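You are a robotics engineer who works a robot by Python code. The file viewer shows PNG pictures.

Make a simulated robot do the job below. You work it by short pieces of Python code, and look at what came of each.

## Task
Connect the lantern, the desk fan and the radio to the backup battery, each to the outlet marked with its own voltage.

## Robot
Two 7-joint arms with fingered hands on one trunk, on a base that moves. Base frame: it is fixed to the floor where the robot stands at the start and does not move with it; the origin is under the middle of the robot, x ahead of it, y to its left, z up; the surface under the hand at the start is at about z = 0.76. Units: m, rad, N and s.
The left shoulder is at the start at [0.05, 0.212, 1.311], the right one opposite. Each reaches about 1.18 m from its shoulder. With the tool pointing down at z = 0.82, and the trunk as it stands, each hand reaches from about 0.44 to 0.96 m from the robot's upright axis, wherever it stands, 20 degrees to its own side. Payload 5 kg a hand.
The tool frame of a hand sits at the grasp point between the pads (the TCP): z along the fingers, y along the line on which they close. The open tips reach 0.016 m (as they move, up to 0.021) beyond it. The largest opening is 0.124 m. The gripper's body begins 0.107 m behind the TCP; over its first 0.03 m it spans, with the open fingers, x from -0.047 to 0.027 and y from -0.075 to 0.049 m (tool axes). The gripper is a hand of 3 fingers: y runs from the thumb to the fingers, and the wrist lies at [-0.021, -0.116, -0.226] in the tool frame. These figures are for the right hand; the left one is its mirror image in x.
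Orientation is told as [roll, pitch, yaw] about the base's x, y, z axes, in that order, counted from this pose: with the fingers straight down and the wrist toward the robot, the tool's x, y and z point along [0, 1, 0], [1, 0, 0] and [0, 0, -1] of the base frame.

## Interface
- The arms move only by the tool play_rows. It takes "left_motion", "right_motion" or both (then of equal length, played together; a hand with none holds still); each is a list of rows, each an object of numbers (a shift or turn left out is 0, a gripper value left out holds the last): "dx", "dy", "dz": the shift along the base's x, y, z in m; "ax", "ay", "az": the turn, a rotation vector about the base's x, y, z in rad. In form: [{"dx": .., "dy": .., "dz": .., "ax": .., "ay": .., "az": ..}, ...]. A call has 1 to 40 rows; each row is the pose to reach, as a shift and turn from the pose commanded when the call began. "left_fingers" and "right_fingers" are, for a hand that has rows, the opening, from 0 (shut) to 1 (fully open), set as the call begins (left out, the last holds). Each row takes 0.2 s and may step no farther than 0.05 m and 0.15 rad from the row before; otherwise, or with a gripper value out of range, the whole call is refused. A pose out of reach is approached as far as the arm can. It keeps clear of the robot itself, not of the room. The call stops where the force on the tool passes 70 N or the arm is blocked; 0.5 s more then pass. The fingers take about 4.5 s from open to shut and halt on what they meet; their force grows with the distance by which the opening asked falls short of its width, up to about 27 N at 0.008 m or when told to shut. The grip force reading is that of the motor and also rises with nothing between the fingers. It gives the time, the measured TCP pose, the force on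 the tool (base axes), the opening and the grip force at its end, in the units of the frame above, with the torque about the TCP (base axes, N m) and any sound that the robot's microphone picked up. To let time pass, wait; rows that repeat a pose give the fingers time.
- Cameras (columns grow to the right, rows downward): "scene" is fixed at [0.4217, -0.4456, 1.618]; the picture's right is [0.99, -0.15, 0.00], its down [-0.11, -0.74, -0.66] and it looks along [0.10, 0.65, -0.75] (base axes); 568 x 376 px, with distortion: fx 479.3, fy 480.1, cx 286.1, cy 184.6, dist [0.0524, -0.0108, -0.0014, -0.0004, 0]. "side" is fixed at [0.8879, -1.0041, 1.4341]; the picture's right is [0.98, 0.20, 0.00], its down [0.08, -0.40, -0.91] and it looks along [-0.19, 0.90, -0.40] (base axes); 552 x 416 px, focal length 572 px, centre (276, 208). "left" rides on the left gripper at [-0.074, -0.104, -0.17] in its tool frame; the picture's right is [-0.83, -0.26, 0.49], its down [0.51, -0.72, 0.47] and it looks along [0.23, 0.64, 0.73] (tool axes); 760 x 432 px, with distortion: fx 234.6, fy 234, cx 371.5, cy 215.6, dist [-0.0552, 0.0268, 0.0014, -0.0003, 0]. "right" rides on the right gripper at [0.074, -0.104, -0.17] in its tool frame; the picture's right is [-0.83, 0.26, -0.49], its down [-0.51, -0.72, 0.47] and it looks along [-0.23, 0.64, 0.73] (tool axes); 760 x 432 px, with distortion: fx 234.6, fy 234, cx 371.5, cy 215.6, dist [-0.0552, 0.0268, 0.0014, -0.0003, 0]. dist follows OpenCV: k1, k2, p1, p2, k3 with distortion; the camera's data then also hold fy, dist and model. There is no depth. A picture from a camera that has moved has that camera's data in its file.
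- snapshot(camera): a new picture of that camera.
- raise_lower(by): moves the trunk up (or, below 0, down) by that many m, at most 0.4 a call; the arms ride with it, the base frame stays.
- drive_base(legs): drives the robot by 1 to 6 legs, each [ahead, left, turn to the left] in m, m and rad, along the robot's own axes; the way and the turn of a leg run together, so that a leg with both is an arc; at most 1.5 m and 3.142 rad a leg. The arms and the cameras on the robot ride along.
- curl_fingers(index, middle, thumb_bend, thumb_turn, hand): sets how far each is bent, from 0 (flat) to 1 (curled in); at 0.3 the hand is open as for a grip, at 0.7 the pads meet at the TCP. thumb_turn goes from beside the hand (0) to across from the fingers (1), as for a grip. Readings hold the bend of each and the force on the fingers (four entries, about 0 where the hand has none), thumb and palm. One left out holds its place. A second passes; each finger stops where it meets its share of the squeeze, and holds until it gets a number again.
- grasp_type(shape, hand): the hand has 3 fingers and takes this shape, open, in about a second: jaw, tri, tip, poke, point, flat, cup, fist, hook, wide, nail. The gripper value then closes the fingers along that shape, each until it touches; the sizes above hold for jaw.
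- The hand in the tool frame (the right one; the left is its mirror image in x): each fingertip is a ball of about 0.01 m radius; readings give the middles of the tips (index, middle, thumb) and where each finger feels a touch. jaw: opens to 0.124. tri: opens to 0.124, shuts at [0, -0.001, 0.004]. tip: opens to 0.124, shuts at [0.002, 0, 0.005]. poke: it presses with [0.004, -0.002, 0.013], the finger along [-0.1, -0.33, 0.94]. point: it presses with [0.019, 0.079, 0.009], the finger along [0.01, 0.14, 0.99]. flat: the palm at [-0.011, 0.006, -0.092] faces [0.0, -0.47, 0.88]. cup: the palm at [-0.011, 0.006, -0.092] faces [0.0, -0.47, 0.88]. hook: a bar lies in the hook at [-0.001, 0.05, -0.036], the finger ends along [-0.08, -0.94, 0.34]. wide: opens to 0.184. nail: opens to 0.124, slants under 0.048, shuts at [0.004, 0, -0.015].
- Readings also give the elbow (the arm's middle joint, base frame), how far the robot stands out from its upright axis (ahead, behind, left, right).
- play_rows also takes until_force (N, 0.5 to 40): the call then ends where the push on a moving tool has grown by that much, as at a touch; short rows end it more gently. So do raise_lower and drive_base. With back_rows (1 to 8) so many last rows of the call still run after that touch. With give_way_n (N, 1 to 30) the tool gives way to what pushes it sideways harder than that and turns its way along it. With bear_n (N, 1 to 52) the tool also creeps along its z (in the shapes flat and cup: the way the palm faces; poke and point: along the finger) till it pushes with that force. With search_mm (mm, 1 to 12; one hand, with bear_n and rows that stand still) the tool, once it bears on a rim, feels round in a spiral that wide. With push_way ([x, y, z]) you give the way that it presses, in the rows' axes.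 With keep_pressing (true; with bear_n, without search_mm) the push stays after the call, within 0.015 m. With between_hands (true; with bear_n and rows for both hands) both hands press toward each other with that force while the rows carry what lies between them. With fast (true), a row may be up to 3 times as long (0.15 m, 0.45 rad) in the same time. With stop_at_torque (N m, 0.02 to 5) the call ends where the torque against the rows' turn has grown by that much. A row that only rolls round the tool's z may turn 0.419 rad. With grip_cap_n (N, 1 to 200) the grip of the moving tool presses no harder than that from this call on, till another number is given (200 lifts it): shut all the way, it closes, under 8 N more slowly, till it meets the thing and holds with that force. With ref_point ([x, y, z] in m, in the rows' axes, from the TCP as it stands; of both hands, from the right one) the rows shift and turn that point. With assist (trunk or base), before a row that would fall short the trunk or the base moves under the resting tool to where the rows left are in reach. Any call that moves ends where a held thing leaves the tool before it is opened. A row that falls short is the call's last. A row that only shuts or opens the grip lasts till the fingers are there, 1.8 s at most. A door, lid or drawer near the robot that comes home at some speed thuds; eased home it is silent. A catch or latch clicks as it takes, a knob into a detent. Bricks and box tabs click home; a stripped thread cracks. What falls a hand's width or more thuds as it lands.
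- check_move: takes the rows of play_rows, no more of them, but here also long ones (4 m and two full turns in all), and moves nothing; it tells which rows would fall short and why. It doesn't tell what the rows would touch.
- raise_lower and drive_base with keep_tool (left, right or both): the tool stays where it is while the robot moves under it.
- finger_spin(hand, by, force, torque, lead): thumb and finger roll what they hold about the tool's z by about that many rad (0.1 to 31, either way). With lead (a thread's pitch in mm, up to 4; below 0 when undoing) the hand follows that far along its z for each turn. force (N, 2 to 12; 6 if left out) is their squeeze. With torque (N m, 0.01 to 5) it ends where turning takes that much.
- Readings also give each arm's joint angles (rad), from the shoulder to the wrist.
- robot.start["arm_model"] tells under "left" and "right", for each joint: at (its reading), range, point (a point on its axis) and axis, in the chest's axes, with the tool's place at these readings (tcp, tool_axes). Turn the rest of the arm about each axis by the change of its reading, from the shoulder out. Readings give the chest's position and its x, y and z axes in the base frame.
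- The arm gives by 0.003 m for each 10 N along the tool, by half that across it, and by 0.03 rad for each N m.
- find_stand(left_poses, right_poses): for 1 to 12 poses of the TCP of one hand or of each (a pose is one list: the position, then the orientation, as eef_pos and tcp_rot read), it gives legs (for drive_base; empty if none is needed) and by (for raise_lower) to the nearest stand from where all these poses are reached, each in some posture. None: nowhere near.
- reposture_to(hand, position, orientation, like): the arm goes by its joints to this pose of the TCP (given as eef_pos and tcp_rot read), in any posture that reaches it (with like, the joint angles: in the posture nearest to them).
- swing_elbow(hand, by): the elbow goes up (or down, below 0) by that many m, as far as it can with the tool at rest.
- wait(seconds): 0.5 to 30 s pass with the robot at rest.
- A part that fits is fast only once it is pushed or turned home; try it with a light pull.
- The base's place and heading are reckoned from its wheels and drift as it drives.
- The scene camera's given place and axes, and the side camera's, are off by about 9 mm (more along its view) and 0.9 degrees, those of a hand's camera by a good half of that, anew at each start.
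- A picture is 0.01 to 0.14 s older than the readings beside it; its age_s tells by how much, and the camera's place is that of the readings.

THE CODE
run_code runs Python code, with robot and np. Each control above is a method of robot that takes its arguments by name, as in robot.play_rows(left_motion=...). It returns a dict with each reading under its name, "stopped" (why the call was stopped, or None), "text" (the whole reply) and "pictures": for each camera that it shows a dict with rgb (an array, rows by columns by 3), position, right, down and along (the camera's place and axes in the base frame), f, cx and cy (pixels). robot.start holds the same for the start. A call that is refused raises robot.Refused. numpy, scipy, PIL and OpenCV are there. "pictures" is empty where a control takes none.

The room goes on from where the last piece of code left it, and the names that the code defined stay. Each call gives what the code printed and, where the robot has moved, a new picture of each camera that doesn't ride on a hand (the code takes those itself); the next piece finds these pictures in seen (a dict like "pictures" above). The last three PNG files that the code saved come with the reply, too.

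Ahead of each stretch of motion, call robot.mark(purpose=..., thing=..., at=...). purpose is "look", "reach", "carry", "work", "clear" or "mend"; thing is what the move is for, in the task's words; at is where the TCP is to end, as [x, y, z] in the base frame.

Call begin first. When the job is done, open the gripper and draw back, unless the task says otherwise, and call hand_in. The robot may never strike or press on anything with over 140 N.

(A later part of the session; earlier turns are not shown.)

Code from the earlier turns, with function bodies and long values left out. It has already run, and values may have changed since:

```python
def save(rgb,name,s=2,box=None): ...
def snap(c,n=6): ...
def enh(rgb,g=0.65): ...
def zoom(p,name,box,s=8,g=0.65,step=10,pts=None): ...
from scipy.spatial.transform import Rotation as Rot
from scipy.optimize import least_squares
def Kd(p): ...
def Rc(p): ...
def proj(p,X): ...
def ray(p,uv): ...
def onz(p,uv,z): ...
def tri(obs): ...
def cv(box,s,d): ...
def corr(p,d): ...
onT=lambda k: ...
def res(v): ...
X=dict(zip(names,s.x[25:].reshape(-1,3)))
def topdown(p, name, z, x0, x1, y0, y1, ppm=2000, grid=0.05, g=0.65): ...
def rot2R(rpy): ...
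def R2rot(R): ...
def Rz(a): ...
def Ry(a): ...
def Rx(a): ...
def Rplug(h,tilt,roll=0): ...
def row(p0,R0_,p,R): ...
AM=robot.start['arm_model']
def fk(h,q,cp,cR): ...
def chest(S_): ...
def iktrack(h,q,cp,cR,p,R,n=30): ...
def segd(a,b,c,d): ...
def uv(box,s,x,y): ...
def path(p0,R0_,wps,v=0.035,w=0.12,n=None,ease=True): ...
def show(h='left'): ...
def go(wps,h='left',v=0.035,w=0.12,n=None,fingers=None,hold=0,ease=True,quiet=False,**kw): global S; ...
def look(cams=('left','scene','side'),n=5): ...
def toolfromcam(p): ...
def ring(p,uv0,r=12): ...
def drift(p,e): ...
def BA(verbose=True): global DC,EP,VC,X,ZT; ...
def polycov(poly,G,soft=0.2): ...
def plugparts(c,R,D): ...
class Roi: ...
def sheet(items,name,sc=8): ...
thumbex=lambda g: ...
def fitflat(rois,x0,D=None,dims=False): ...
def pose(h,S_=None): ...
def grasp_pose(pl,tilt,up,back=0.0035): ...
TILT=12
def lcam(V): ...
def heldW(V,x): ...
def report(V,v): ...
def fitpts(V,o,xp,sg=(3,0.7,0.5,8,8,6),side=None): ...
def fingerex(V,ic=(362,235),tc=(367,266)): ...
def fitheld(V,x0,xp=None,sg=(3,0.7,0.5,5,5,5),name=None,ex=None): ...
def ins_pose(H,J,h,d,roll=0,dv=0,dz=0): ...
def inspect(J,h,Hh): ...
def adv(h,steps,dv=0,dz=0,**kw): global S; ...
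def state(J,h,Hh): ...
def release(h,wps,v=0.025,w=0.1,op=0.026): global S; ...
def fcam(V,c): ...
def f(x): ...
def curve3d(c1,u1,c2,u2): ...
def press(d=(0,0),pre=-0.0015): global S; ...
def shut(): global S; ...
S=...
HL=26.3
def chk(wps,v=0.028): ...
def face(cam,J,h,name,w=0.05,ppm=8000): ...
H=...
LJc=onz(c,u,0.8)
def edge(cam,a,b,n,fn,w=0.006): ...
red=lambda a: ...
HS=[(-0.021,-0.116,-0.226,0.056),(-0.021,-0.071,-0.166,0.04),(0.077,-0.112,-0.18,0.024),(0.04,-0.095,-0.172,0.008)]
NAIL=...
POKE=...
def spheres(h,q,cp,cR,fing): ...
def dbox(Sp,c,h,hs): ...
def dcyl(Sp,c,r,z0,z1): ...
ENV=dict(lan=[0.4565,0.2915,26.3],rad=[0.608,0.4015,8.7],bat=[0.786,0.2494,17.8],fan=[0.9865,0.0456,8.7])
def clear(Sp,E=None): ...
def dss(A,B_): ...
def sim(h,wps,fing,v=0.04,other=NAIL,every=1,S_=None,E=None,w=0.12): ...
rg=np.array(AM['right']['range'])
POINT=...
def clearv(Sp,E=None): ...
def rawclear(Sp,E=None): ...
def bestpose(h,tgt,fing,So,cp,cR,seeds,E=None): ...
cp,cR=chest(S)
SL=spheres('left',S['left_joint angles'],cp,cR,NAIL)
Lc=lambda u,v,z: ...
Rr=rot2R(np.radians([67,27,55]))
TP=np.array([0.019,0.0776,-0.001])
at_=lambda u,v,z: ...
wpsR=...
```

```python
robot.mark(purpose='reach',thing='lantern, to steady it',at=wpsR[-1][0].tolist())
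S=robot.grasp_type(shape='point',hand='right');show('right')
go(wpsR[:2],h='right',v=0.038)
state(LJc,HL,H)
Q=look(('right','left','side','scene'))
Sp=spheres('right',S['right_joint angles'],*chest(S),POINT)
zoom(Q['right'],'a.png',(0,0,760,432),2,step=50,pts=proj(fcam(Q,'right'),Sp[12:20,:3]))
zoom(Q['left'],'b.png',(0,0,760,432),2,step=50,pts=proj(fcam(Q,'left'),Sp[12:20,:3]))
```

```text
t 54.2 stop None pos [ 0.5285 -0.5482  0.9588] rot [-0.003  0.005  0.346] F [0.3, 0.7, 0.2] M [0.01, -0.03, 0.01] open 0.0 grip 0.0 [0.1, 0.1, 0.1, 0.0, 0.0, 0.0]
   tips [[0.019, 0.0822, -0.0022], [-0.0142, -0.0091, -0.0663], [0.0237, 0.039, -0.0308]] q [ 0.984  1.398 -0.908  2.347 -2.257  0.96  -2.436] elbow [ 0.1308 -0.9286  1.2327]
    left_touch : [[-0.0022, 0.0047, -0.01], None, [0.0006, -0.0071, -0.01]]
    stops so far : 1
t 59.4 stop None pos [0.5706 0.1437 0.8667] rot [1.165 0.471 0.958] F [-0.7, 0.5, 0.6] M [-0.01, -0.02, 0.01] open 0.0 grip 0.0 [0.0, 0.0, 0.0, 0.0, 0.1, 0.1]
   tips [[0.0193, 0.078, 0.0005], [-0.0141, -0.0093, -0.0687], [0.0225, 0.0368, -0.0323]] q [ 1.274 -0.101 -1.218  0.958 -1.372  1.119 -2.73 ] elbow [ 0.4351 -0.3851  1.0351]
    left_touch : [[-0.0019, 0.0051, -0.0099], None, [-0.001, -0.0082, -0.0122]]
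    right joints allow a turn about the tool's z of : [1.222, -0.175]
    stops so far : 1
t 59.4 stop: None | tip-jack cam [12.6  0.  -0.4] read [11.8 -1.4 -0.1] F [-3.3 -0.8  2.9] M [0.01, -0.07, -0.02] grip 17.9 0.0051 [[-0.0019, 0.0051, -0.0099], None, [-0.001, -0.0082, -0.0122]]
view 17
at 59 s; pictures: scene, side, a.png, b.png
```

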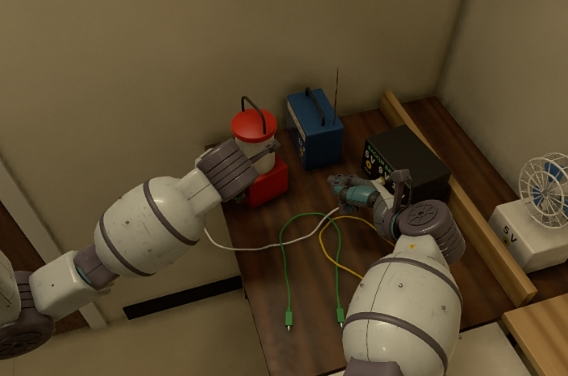

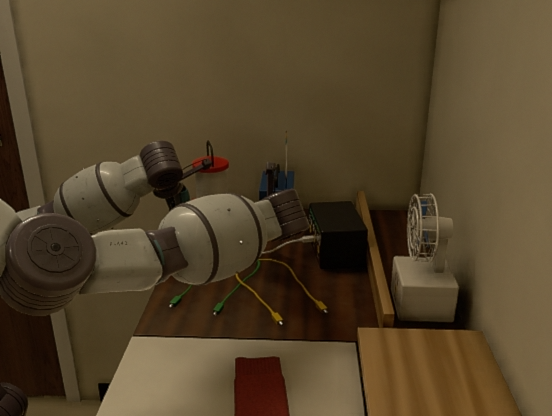

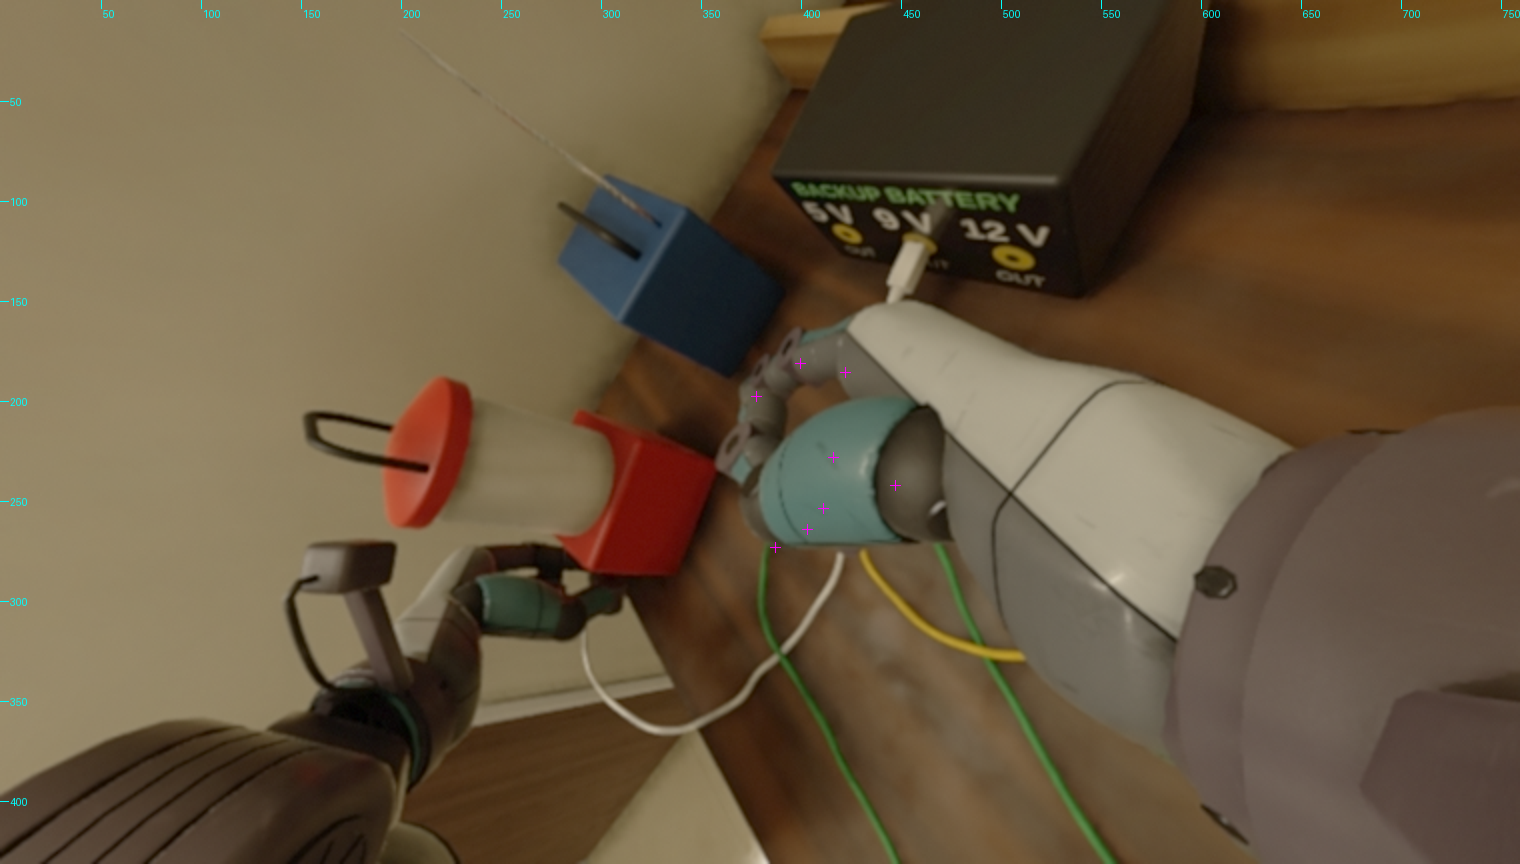

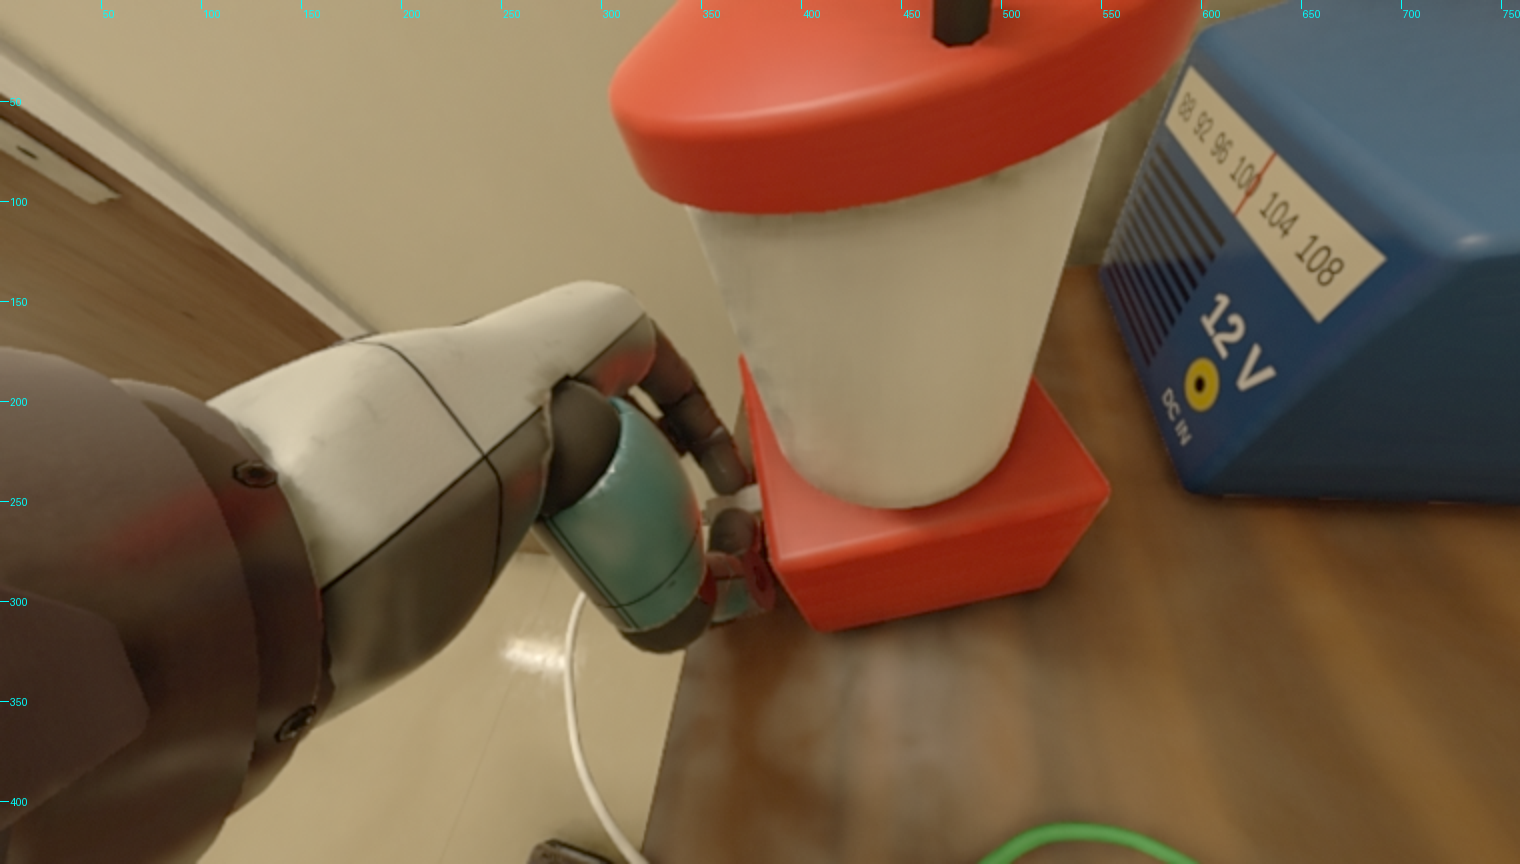

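```python
POINT=[(0.011,-0.03,-0.105,0.019),(0.016,-0.016,-0.068,0.017),(0.021,0.012,-0.042,0.014),(0.014,0.035,-0.078,0.012),(0.018,0.068,-0.044,0.012),(0.019,0.078,0.0,0.01),(-0.016,0.036,-0.033,0.012),(-0.015,0.006,-0.038,0.012),(0.0225,0.037,-0.032,0.011)]
if sim('right',wpsR[2:],POINT,v=0.025):
    go(wpsR[2:],h='right',v=0.025)
    if S['stopped'] is None:
        go([at_(0.057,-0.025,0.83)],h='right',v=0.002,ease=False,until_force=2)
state(LJc,HL,H)
Q=look(('left',))
zoom(Q['left'],'b.png',(300,100,760,400),3.3,step=50)
```

```text
0 [0.563 0.149 0.864] [ 1.27 -0.11 -1.22  0.96 -1.38  1.11 -2.72] e 0.000 elb [ 0.43 -0.38  1.03] {} arm (0.119, (14, 2))
1 [0.55  0.161 0.86 ] [ 1.25 -0.12 -1.24  0.98 -1.39  1.09 -2.71] e 0.000 elb [ 0.43 -0.38  1.03] {} arm (0.109, (14, 2))
2 [0.534 0.176 0.856] [ 1.24 -0.13 -1.25  0.99 -1.41  1.07 -2.69] e 0.000 elb [ 0.42 -0.37  1.03] {'lan': (0.043, 17)} arm (0.096, (13, 2))
3 [0.519 0.193 0.853] [ 1.23 -0.15 -1.27  0.99 -1.42  1.04 -2.67] e 0.000 elb [ 0.42 -0.36  1.02] {'lan': (0.023, 17)} arm (0.084, (13, 2))
4 [0.506 0.21  0.851] [ 1.23 -0.18 -1.29  0.98 -1.42  1.02 -2.66] e 0.000 elb [ 0.41 -0.35  1.02] {'lan': (0.01, 17), 'rad': (0.044, 17)} arm (0.074, (13, 2))
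5 [0.496 0.225 0.85 ] [ 1.24 -0.2  -1.31  0.97 -1.41  0.99 -2.65] e 0.000 elb [ 0.41 -0.34  1.03] {'lan': (0.008, 17), 'rad': (0.04, 17)} arm (0.07, (13, 2))
6 [0.492 0.233 0.849] [ 1.25 -0.21 -1.34  0.96 -1.39  0.98 -2.65] e 0.000 elb [ 0.41 -0.33  1.03] {'lan': (0.008, 17), 'rad': (0.035, 16)} arm (0.069, (13, 2))
7 every row is in reach
t 61.8 stop None pos [0.4917 0.2335 0.8508] rot [1.175 0.473 0.962] F [-0.1, 0.6, 0.0] M [-0.02, 0.0, -0.04] open 0.0 grip 0.2 [0.0, 0.0, 0.0, 0.0, 0.0, 0.0]
   tips [[0.0193, 0.078, 0.0005], [-0.0141, -0.0093, -0.0687], [0.0225, 0.0368, -0.0323]] q [ 1.319 -0.195 -1.464  0.967 -1.237  0.904 -2.662] elbow [ 0.4315 -0.3386  1.0519]
    left_touch : [[-0.0024, 0.0049, -0.0102], None, [-0.0011, -0.0082, -0.0119]]
    right joints allow a turn about the tool's z of : [0.873, -0.175]
    stops so far : 1
t 63.5 stop None pos [0.4815 0.229  0.8528] rot [1.175 0.473 0.959] F [0.6, 0.5, -0.4] M [0.01, -0.01, -0.01] open 0.0 grip 0.1 [0.8, 0.0, 0.1, 0.0, 0.0, 0.0]
   tips [[0.0193, 0.078, 0.0005], [-0.0141, -0.0093, -0.0687], [0.0225, 0.0368, -0.0323]] q [ 1.318 -0.173 -1.477  1.019 -1.251  0.885 -2.63 ] elbow [ 0.4353 -0.3493  1.0498]
    left_touch : [[-0.0013, 0.0051, -0.0098], None, [-0.001, -0.0082, -0.0107]]
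    right_touch : [[0.0187, 0.0718, 0.0052], None, None]
    right joints allow a turn about the tool's z of : [1.047, -0.175]
    stops so far : 1
t 63.5 stop: None | tip-jack cam [12.6 -0.  -0.5] read [11.9 -1.5 -0.2] F [-4.9 -1.1  1.4] M [0.01, -0.09, -0.02] grip 17.8 0.0051 [[-0.0013, 0.0051, -0.0098], None, [-0.001, -0.0082, -0.0107]]
    right_touch : [[0.0187, 0.0718, 0.0052], None, None]
view 18
at 64 s; pictures: scene, side, b.png
```

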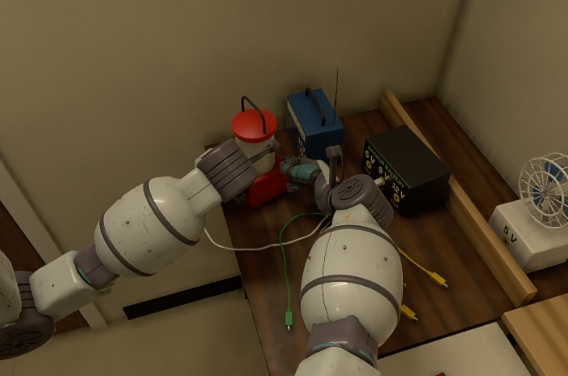

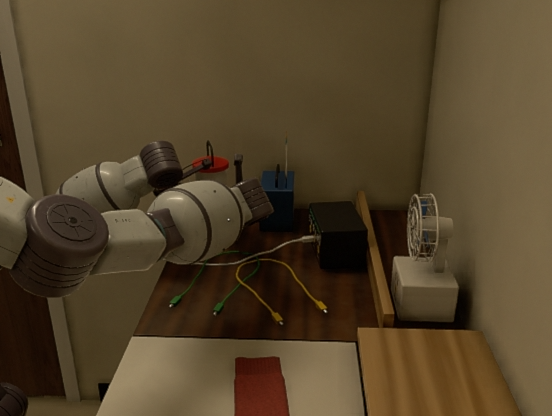

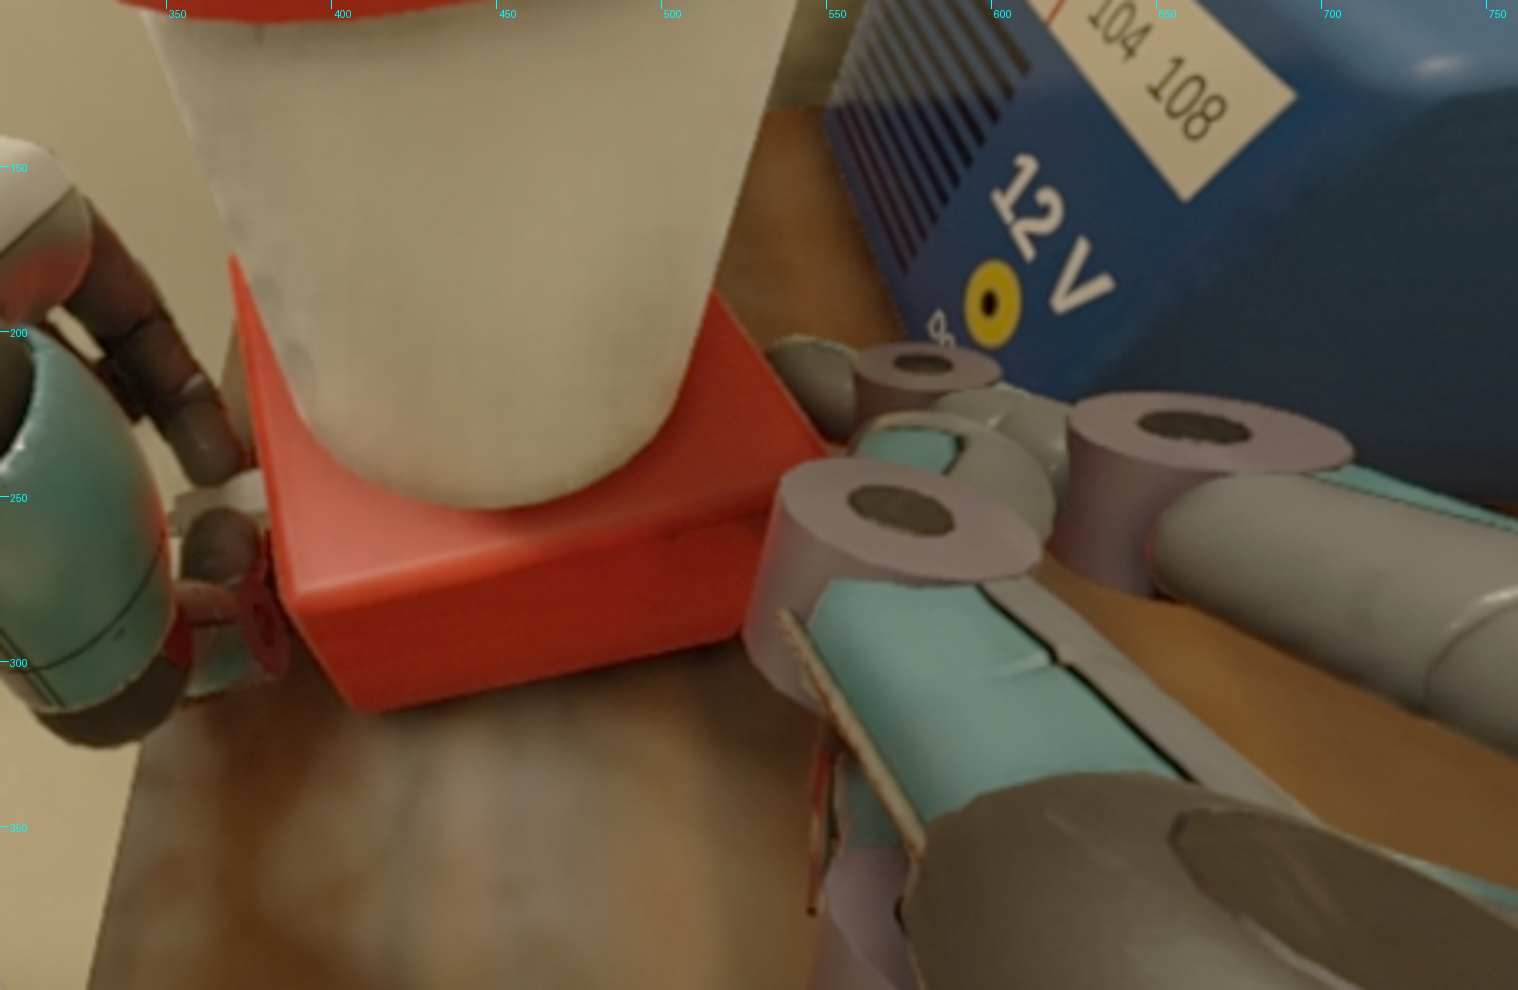

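```python
robot.mark(purpose='work',thing='white cable plug into the lantern',at=ins_pose(H,LJc,HL,-0.018)[0].tolist())
adv(HL,[1,2,3,4,5,6,7,8,9],dz=0.9,dv=-0.4,until_force=9);state(LJc,HL,H);print(S['right_force'],S['right_finger forces'])
Q=inspect(LJc,HL,H)
zoom(Q['left'],'b.png',(300,100,760,400),3.3,step=50)
```

```text
t 65.7 stop: None | tip-jack cam [20.1  0.4  0.5] read [19.4  0.5  0.8] F [-10.1   1.1   3. ] M [0.05, -0.13, -0.03] grip 17.4 0.0047 [[-0.0023, 0.0052, -0.01], None, [-0.0004, -0.0082, -0.0113]]
    right_touch : [[0.0166, 0.0726, 0.0034], None, None]
    heard : snap
[5.2, 2.0, -0.3] [4.5, 0.0, 0.0, 0.0, 0.1, 0.0]
view 19
tip rel jack (along,left,up) mm [20.1  0.4  0.5]
at 66 s; pictures: scene, side, a.png, b.png
```

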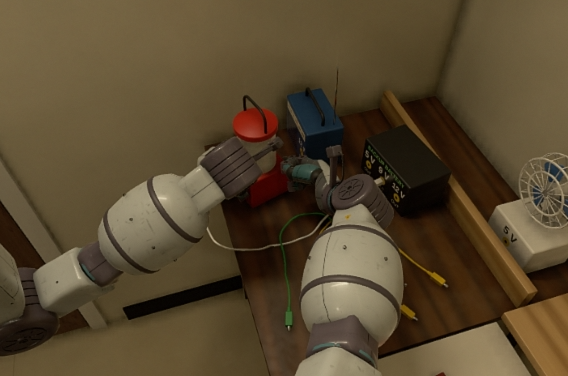

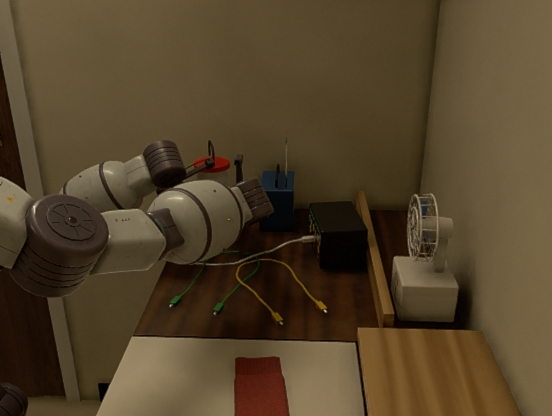

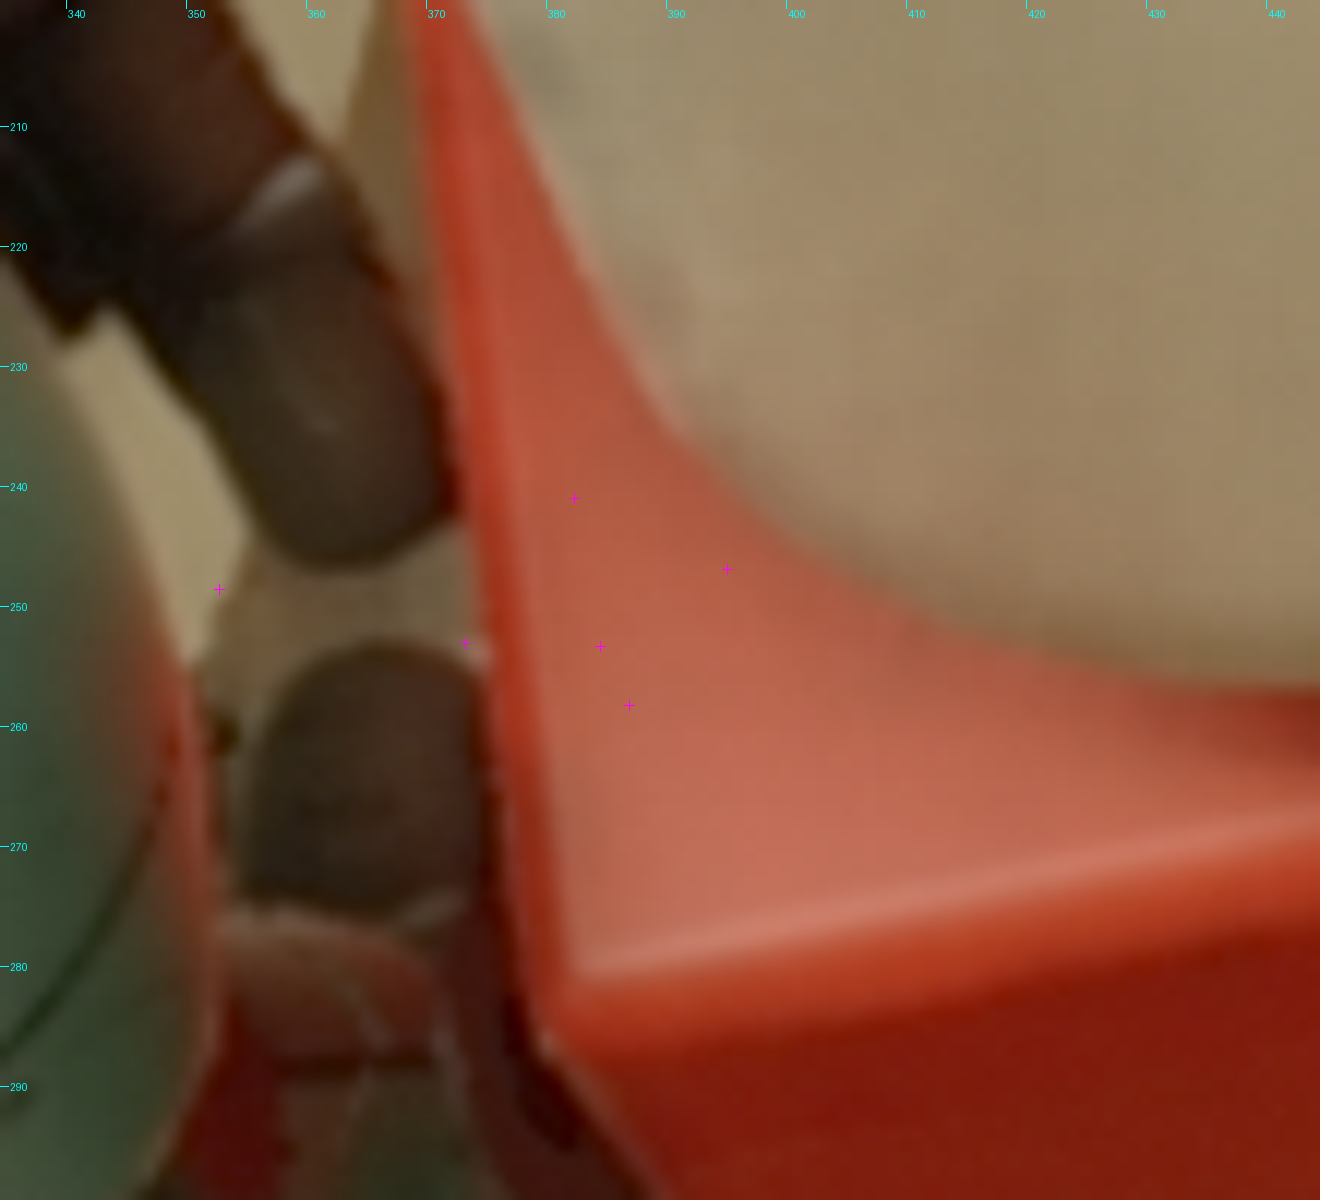

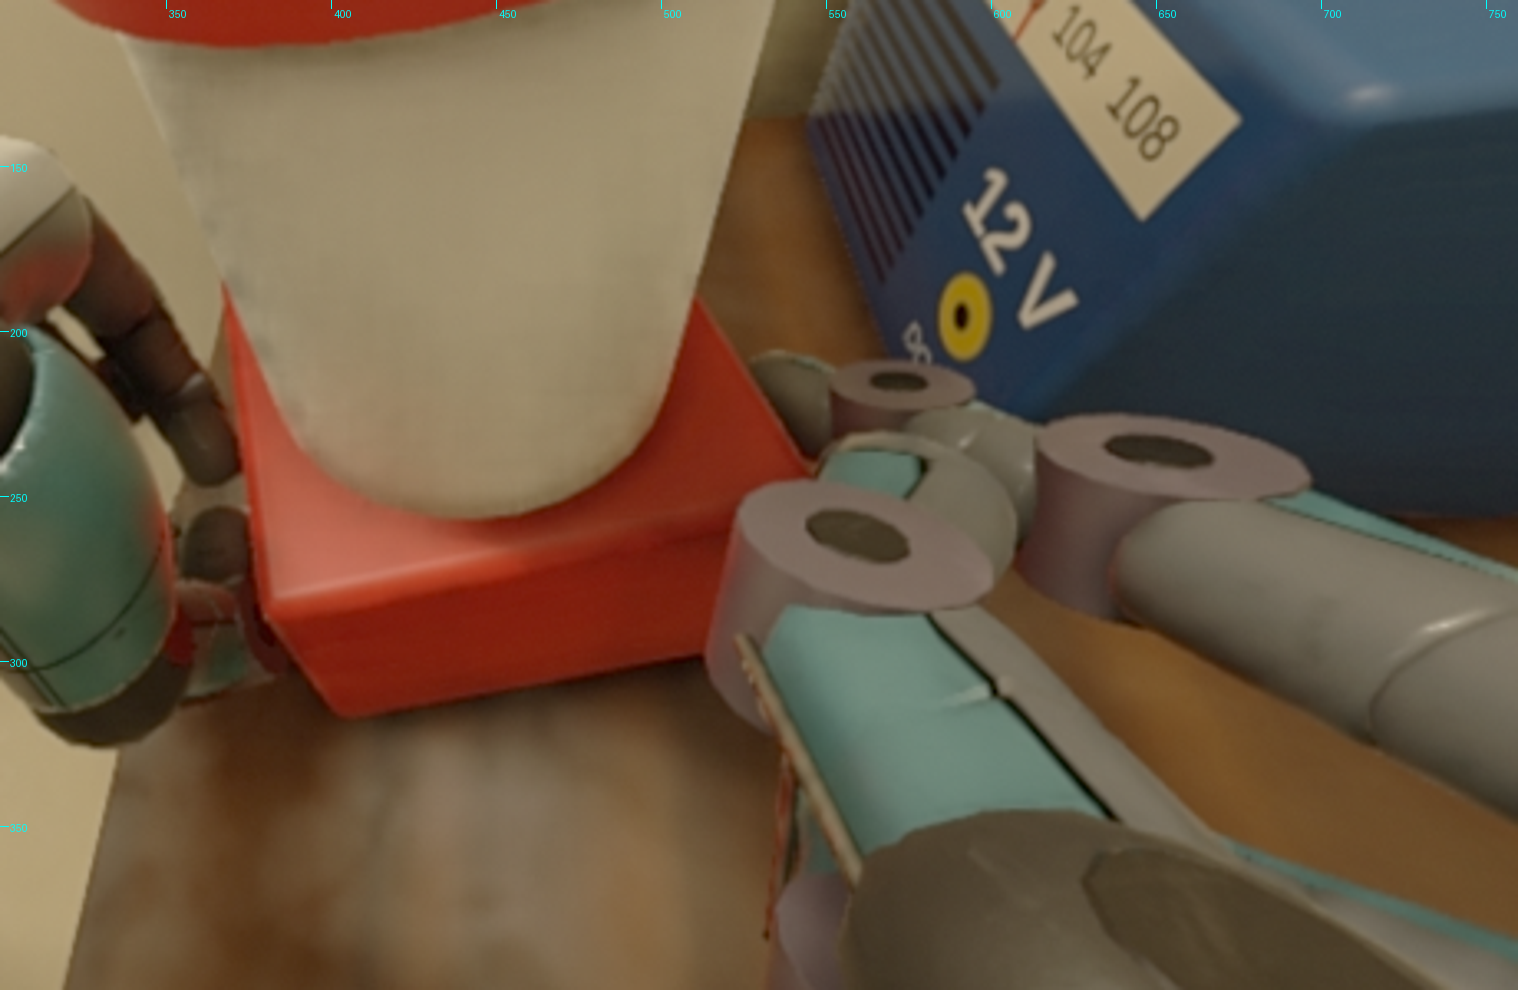

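```python
NAIL=[(0.011,-0.03,-0.105,0.019),(0.006,-0.042,-0.07,0.016),(0.004,-0.045,-0.046,0.012),(0.003,-0.046,-0.022,0.011),(0.003,-0.018,-0.016,0.0105),(0.012,0.035,-0.078,0.012),(0.01,0.043,-0.059,0.011),(0.009,0.051,-0.039,0.011),(0.007,0.03,-0.017,0.0105),(0.005,0.013,-0.014,0.01),(-0.016,0.038,-0.033,0.012),(-0.016,0.038,-0.056,0.011),(-0.015,0.008,-0.034,0.012)]
cp,cR=chest(S);b0=np.array(S['robot x, y, heading']);cpl=cp-[b0[0],b0[1],0]
def radpose(phi):
    piv=np.array([0.597,0.475]);return list(piv+Rz(phi)[:2,:2]@(np.array([0.608,0.4015])-piv))+[8.7+phi]
def radpt(E,u,v,z): return np.r_[np.array(E['rad'][:2])+Rz(E['rad'][2])[:2,:2]@[u,v],z]
print(Rz(8.7).T@(X['rJ']-[0.608,0.4015,0]))
Hn=np.array([-5.6,-2.2,-9.8,-7,1,0])
def joint(phi,mode,fing,lanshift=0.0,wb=1.0,x0=None):
    E=dict(ENV,rad=radpose(phi),lan=[0.4614-0.895*lanshift,0.2937-0.446*lanshift,25])
    J=radpt(E,-0.045,-0.0452,0.8);h=E['rad'][2];it=len(HS)+5
    def parts(x):
        Rb=Rz(np.degrees(x[2]));c=np.r_[x[:2],0]+Rb@cpl;R=Rb@cR
        return c,R,spheres('left',x[3:10],c,R,NAIL),spheres('right',x[10:17],c,R,fing)
    def f(x):
        c,R,A,B_=parts(x);p,Rt,_,_=fk('left',x[3:10],c,R);g=ins_pose(Hn,J,h,0.012,roll=np.degrees(x[17]))
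        l=Rz(h).T@(B_[it,:3]-radpt(E,0,0,0))
        lo,hi=([-0.033,-0.062,0.888],[0.033,0.0,0.888]) if mode=='top' else ([0.054,-0.066,0.82],[0.054,-0.02,0.868])
        ce=rawclear(B_,E);ce[it]=1;ca=rawclear(A,E);ca[12:22]+=0.012
        da=(np.linalg.norm(B_[:,None,:3]-A[None,:,:3],axis=2)-B_[:,None,3]-A[None,:,3]).min(1)
        q=x[3:17];rr=np.vstack([rg,rg]);edge_=(np.r_[x[:2],0]-[0.3425,0.4465,0])@Rz(8.7)[:,0]
        return np.r_[(p-g[0])*300,Rot.from_matrix(Rt@g[1].T).as_rotvec()*40,(l-np.clip(l,lo,hi))*300,np.clip(0.02-ce,0,1)*60,np.clip(0.025-ca,0,1)*60,np.clip(0.055-da,0,1)*25,np.clip(0.25-np.minimum(q-rr[:,0],rr[:,1]-q),0,1)*4,np.clip(0.55-q[[3,10]],0,1)*4,(x[:3]-b0)*[2,2,0.8]*wb,x[17]*0.6,np.clip(edge_+0.34,0,1)*50,(q-xs[3:17])*0.05]
    xs=np.r_[0.03,-0.22,0.3,0.8,0.1,-0.1,1.4,-0.5,-1.7,1.7,1.6,-0.15,-1.5,0.8,-1.4,1.1,-2.4,0]
    s=least_squares(f,xs if x0 is None else x0,max_nfev=40);x=s.x;c,R,A,B_=parts(x);p,Rt,_,_=fk('right',x[10:17],c,R)
    ce=rawclear(B_,E);ce[it]=1
    print(phi,mode,'cost %.2f'%s.cost,'base',np.round(x[:3],2),'roll %.0f'%np.degrees(x[17]),'qL',np.round(x[3:10],2),'qR',np.round(x[10:17],2),'\n     R',np.round(p,3),np.round(np.degrees(R2rot(Rt))),'tip',np.round(Rz(h).T@(B_[it,:3]-radpt(E,0,0,0)),3),'envR %.3f'%ce.min(),'envL',clear(A,E),dss(A,B_))
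    return x
import time;t0=time.time()
SOL={}
for phi in(0,12,22):
    for mode in('top','back'):
        SOL[phi,mode]=joint(phi,mode,POINT,lanshift=0.018)
print(time.time()-t0)
```

```text
[-0.0453 -0.0452  0.8   ]
0 top cost 4.66 base [-0.07 -0.28  0.21] roll 36 qL [ 0.71  0.44 -0.45  1.45 -0.75 -1.76  1.84] qR [ 1.69 -0.14 -1.79  0.92 -1.26  0.4  -0.78] 
     R [0.612 0.343 0.959] [83. 76.  0.] tip [ 0.033 -0.062  0.888] envR 0.020 envL {'lan': (-0.006, 8), 'rad': (0.024, 15), 'tab': (0.013, 15)} (0.053, (2, 10))
0 back cost 4.65 base [-0.02 -0.26  0.25] roll 34 qL [ 0.59  0.38 -0.37  1.6  -0.84 -1.76  1.75] qR [ 1.32 -0.16 -1.    0.98 -2.08  1.09 -1.27] 
     R [0.617 0.337 0.927] [52. 59. -5.] tip [ 0.054 -0.066  0.868] envR 0.020 envL {'lan': (-0.006, 8), 'rad': (0.024, 15), 'tab': (0.014, 15)} (0.054, (2, 8))
12 top cost 0.13 base [-0.06 -0.3   0.34] roll 29 qL [ 0.86  0.19 -0.37  1.22 -0.85 -1.77  1.84] qR [ 1.67 -0.15 -1.62  0.62 -1.03  0.71 -0.81] 
     R [0.664 0.364 0.967] [ -56.   83. -143.] tip [ 0.033 -0.062  0.888] envR 0.020 envL {'lan': (0.021, 10), 'rad': (0.028, 16), 'tab': (0.017, 15)} (0.053, (2, 11))
12 back cost 0.18 base [-0.04 -0.29  0.31] roll 32 qL [ 0.79  0.18 -0.29  1.28 -0.97 -1.76  1.8 ] qR [ 1.66 -0.14 -1.71  0.78 -1.79  0.64 -2.4 ] 
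     R [0.649 0.298 0.864] [20.  2. 41.] tip [ 0.054 -0.066  0.868] envR 0.015 envL {'lan': (0.022, 10), 'rad': (0.027, 15), 'tab': (0.015, 15)} (0.053, (2, 6))
22 top cost 0.36 base [-0.02 -0.27  0.45] roll 12 qL [ 0.89 -0.   -0.21  1.24 -0.8  -1.82  1.83] qR [ 1.79 -0.2  -1.73  0.76 -1.75  1.12 -2.37] 
     R [0.586 0.344 0.913] [ 3. 19. 42.] tip [-0.006 -0.     0.889] envR 0.013 envL {'lan': (0.041, 26), 'rad': (0.028, 16), 'tab': (0.031, 15)} (0.038, (9, 19))
22 back cost 0.09 base [ 0.08 -0.21  0.21] roll 29 qL [ 0.55 -0.09  0.11  1.62 -1.32 -1.76  1.67] qR [ 1.56 -0.11 -1.51  0.96 -1.65  0.89 -2.76] 
     R [0.686 0.307 0.875] [27. 11. 57.] tip [ 0.054 -0.066  0.868] envR 0.018 envL {'lan': (0.044, 10), 'rad': (0.028, 16), 'bat': (0.032, 2), 'tab': (0.018, 15)} (0.054, (2, 6))
4.957849502563477
at 66 s; pictures: none, as the robot has not moved
```

```python
for phi in(12,16):
    for mode in('top','back'):
        for wb in(100,1.5): SOL[phi,mode,wb]=joint(phi,mode,POINT,lanshift=0.018,wb=wb)
E=dict(ENV,lan=[0.4614-0.895*.018,0.2937-0.446*.018,25])
qL,e,_=iktrack('left',S['left_joint angles'],cp,cR,np.array([0.33,0.215,0.82]),Rplug(28,TILT));SL2=spheres('left',qL,cp,cR,NAIL)
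for phi in(0,15):
    E['rad']=radpose(phi);t=radpt(E,-0.054,-0.061,0.845);print(t)
    bestpose('right',t,POINT,SL2,cp,cR,[S['right_joint angles']],E=E)
```

```text
12 top cost 0.39 base [-0.   -0.25 -0.  ] roll 36 qL [ 0.48  0.21  0.1   1.59 -1.14 -1.77  1.71] qR [ 1.51 -0.31 -1.57  0.93 -1.56  0.59 -1.19] 
     R [0.617 0.344 0.946] [76. 60.  9.] tip [ 0.027 -0.062  0.888] envR 0.020 envL {'lan': (0.019, 8), 'rad': (0.027, 15), 'tab': (0.012, 15)} (0.047, (7, 10))
12 top cost 0.61 base [ 0.12 -0.37  0.31] roll 44 qL [ 0.55  0.49 -0.38  1.55 -0.91 -1.84  1.86] qR [ 1.4  -0.18 -1.38  0.8  -0.89  0.68 -1.5 ] 
     R [0.662 0.328 0.96 ] [165.  71.  99.] tip [ 0.033 -0.061  0.888] envR 0.019 envL {'lan': (0.017, 8), 'rad': (0.026, 15), 'tab': (0.007, 15)} (0.05, (2, 8))
12 back cost 0.63 base [-0.   -0.25 -0.  ] roll 37 qL [ 0.48  0.21  0.1   1.59 -1.14 -1.77  1.71] qR [ 1.52 -0.38 -1.6   0.79 -1.83  0.64 -2.3 ] 
     R [0.638 0.308 0.867] [35.  7. 31.] tip [ 0.054 -0.066  0.868] envR 0.016 envL {'lan': (0.019, 8), 'rad': (0.027, 15), 'tab': (0.012, 15)} (0.049, (2, 6))
12 back cost 0.21 base [-0.04 -0.29  0.29] roll 32 qL [ 0.76  0.19 -0.27  1.33 -0.96 -1.78  1.79] qR [ 1.66 -0.15 -1.71  0.8  -1.78  0.65 -2.43] 
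     R [0.651 0.297 0.865] [20.  2. 42.] tip [ 0.054 -0.066  0.868] envR 0.015 envL {'lan': (0.022, 10), 'rad': (0.027, 15), 'tab': (0.015, 15)} (0.053, (2, 6))
16 top cost 0.46 base [-0.   -0.25 -0.  ] roll 37 qL [ 0.54  0.15  0.16  1.52 -1.22 -1.77  1.71] qR [ 1.52 -0.35 -1.56  0.82 -1.7   0.64 -2.37] 
     R [0.625 0.308 0.888] [41.  9. 34.] tip [ 0.032 -0.062  0.888] envR 0.018 envL {'lan': (0.029, 8), 'rad': (0.027, 15), 'bat': (0.037, 2), 'tab': (0.012, 15)} (0.046, (0, 1))
16 top cost 0.66 base [-0.04 -0.27  0.33] roll 17 qL [ 0.83  0.12 -0.21  1.33 -0.8  -1.81  1.79] qR [ 1.7  -0.18 -1.6   0.76 -1.64  1.   -2.35] 
     R [0.583 0.322 0.91 ] [23. 22. 37.] tip [-0.007 -0.025  0.889] envR 0.010 envL {'lan': (0.029, 10), 'rad': (0.028, 16), 'tab': (0.026, 15)} (0.031, (7, 19))
16 back cost 0.76 base [-0.   -0.25 -0.  ] roll 38 qL [ 0.54  0.16  0.14  1.52 -1.23 -1.78  1.72] qR [ 1.5  -0.4  -1.57  0.76 -1.89  0.63 -2.19] 
     R [0.641 0.321 0.868] [38.  9. 27.] tip [ 0.054 -0.066  0.868] envR 0.013 envL {'lan': (0.029, 8), 'rad': (0.027, 15), 'bat': (0.036, 2), 'tab': (0.011, 15)} (0.045, (0, 1))
16 back cost 0.17 base [ 0.04 -0.23  0.17] roll 33 qL [ 0.55 -0.01  0.08  1.58 -1.29 -1.71  1.67] qR [ 1.75 -0.15 -1.9   1.1  -1.89  0.56 -2.1 ] 
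     R [0.659 0.304 0.864] [21.  2. 42.] tip [ 0.054 -0.066  0.868] envR 0.014 envL {'lan': (0.03, 8), 'rad': (0.028, 15), 'bat': (0.043, 2), 'tab': (0.014, 15)} (0.054, (0, 1))
[0.5638 0.333  0.845 ]
   cost 0.04 [ 1.28 -0.15 -1.59  1.07 -0.46  0.42 -1.49] p [0.569 0.296 0.916] rot [-147.   57.  124.] env 0.022 16 arm (0.116, (1, 2)) elb [ 0.42 -0.36  1.03]
[0.6017 0.3293 0.845 ]
   cost 0.01 [ 1.15 -0.14 -1.56  1.12 -1.25 -0.   -2.61] p [0.529 0.296 0.838] rot [81.  8. 23.] env 0.024 16 arm (0.06, (2, 2)) elb [ 0.39 -0.36  0.98]
at 66 s; pictures: none, as the robot has not moved
```

```python
n_=Rz(25.5)[:,0];mk=lambda ss,z=0:[dict(dx=float(-s*n_[0]/1e3),dy=float(-s*n_[1]/1e3),dz=z/1e3) for s in ss]
robot.mark(purpose='work',thing='lantern, back to its place',at=(pose('left')[0]-0.018*n_).tolist())
S=robot.play_rows(left_motion=mk([2,6,10,14,17,17,17,17,17],0.8),right_motion=mk([1,5,9,13,16,14,6,0,0]))
state(LJc,HL,H);print(S['right_force'],S['right_finger forces'])
Q=look(('left',))
zoom(Q['left'],'b.png',(300,100,760,400),3.3,step=50)
```

```text
t 67.9 stop: None | tip-jack cam [ 6.3 -1.4 -0.2] read [ 6.2 -1.2  1.8] F [1.8 1.7 1.1] M [-0.02, -0.03, -0.03] grip 17.5 0.0046 [[-0.0036, 0.0051, -0.0113], None, [-0.0016, -0.0079, -0.0116]]
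[-0.3, 0.7, 0.4] [0.0, 0.1, 0.0, 0.1, 0.1, 0.0]
view 20
at 68 s; pictures: scene, side, b.png
```

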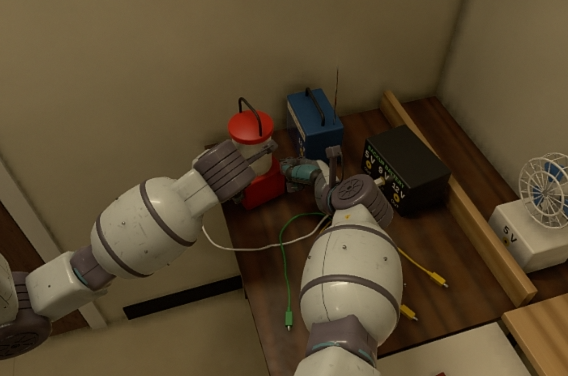

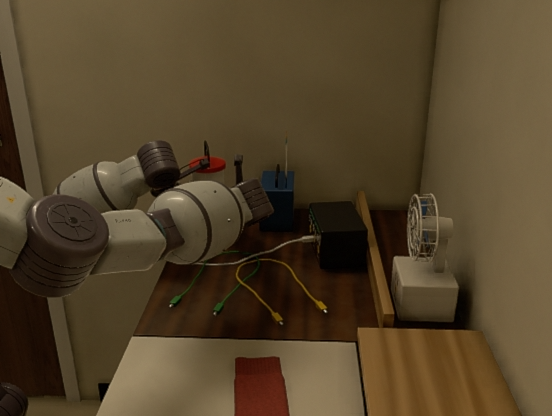

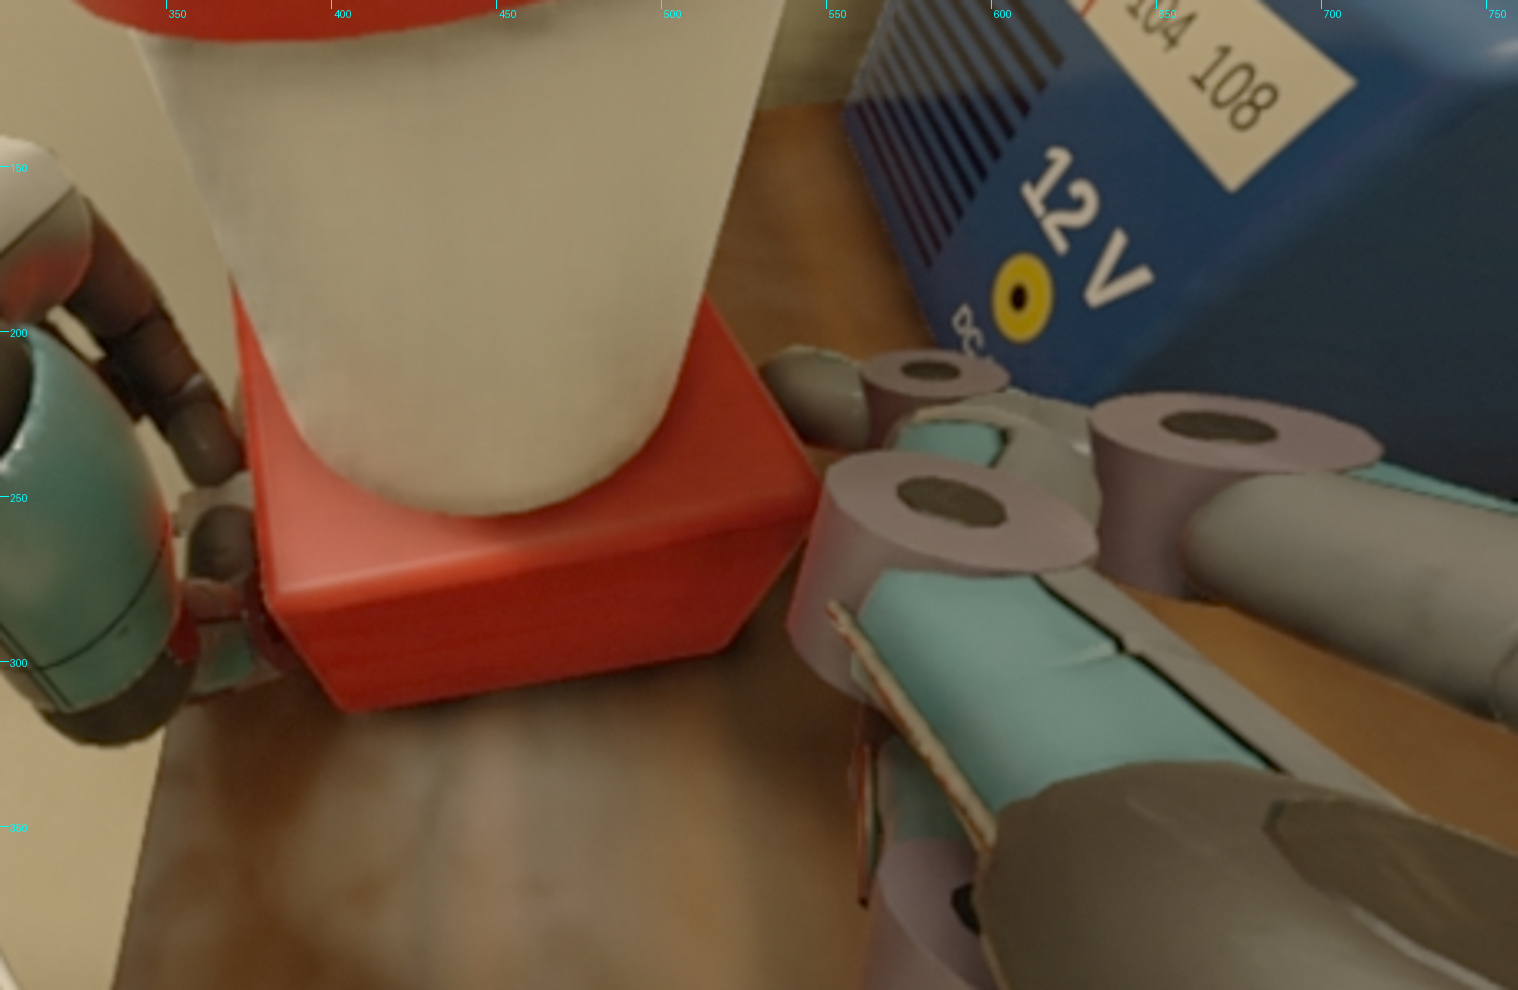

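```python
ENV['lan']=[0.451,0.2875,25]
gL=(np.array([0.325,0.235,0.835]),Rplug(18,TILT))
robot.mark(purpose='clear',thing='white cable plug in the lantern',at=gL[0].tolist())
release(HL,[gL])
Q=look(('left',))
zoom(Q['left'],'b.png',(300,100,760,400),3.3,step=50)
cp,cR=chest(S);SL=spheres('left',S['left_joint angles'],cp,cR,NAIL)
q0=np.array(S['right_joint angles']);R00=pose('right')[1];it=len(HS)+5
def f(x):
    r=[];Rs=[]
    for q,phi in((x[:7],0),(x[7:],16)):
        E=dict(ENV,rad=radpose(phi));Sp=spheres('right',q,cp,cR,POINT);ce=rawclear(Sp,E);ce[it]=1;ce[it-1]+=0.012
        da=(np.linalg.norm(Sp[:,None,:3]-SL[None,:,:3],axis=2)-Sp[:,None,3]-SL[None,:,3]).min(1);R=fk('right',q,cp,cR)[1];Rs.append(R)
        r+=[(Sp[it,:3]-radpt(E,-0.054,-0.061,0.82))*300,np.clip(0.022-ce,0,1)*60,np.clip(0.05-da,0,1)*25,np.clip(0.25-np.minimum(q-rg[:,0],rg[:,1]-q),0,1)*3,Rot.from_matrix(R@R00.T).as_rotvec()*0.3]
    return np.concatenate(r+[Rot.from_matrix(Rs[0]@Rs[1].T).as_rotvec()*5,(x[:7]-q0)*0.1])
s=least_squares(f,np.r_[q0,q0]);print(s.cost,np.round(s.x,2));Rp_=fk('right',s.x[:7],cp,cR)[1];print(np.degrees(R2rot(Rp_)),Rp_.T)
```

```text
t 71.2 stop None pos [0.3241 0.2346 0.8365] rot [-0.212 -0.005  1.886] F [-0.3, 0.1, -0.8] M [0.02, -0.01, 0.0] open 0.027 grip 0.0 [0.0, 0.1, 0.1, 0.0, 0.0, 0.0]
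   tips [[-0.0041, 0.0242, -0.0139], [0.0136, -0.0046, -0.0572], [-0.0029, -0.0235, -0.0161]] q [-0.037  0.108  0.374  2.443 -0.45  -1.902  1.473] elbow [-0.0953  0.0247  0.8586]
    left joints allow a turn about the tool's z of : [2.094, -1.745]
    stops so far : 1
view 21
0.06122437212792835 [ 1.32 -0.2  -1.56  0.99 -1.28  0.58 -2.65  1.33 -0.23 -1.53  0.87 -1.2   0.63 -2.76]
[63.2021 17.3101 43.7828] [[-0.1202  0.5093  0.8522]
 [ 0.6892  0.6606 -0.2975]
 [-0.7145  0.5516 -0.4304]]
at 71 s; pictures: scene, side, b.png
```

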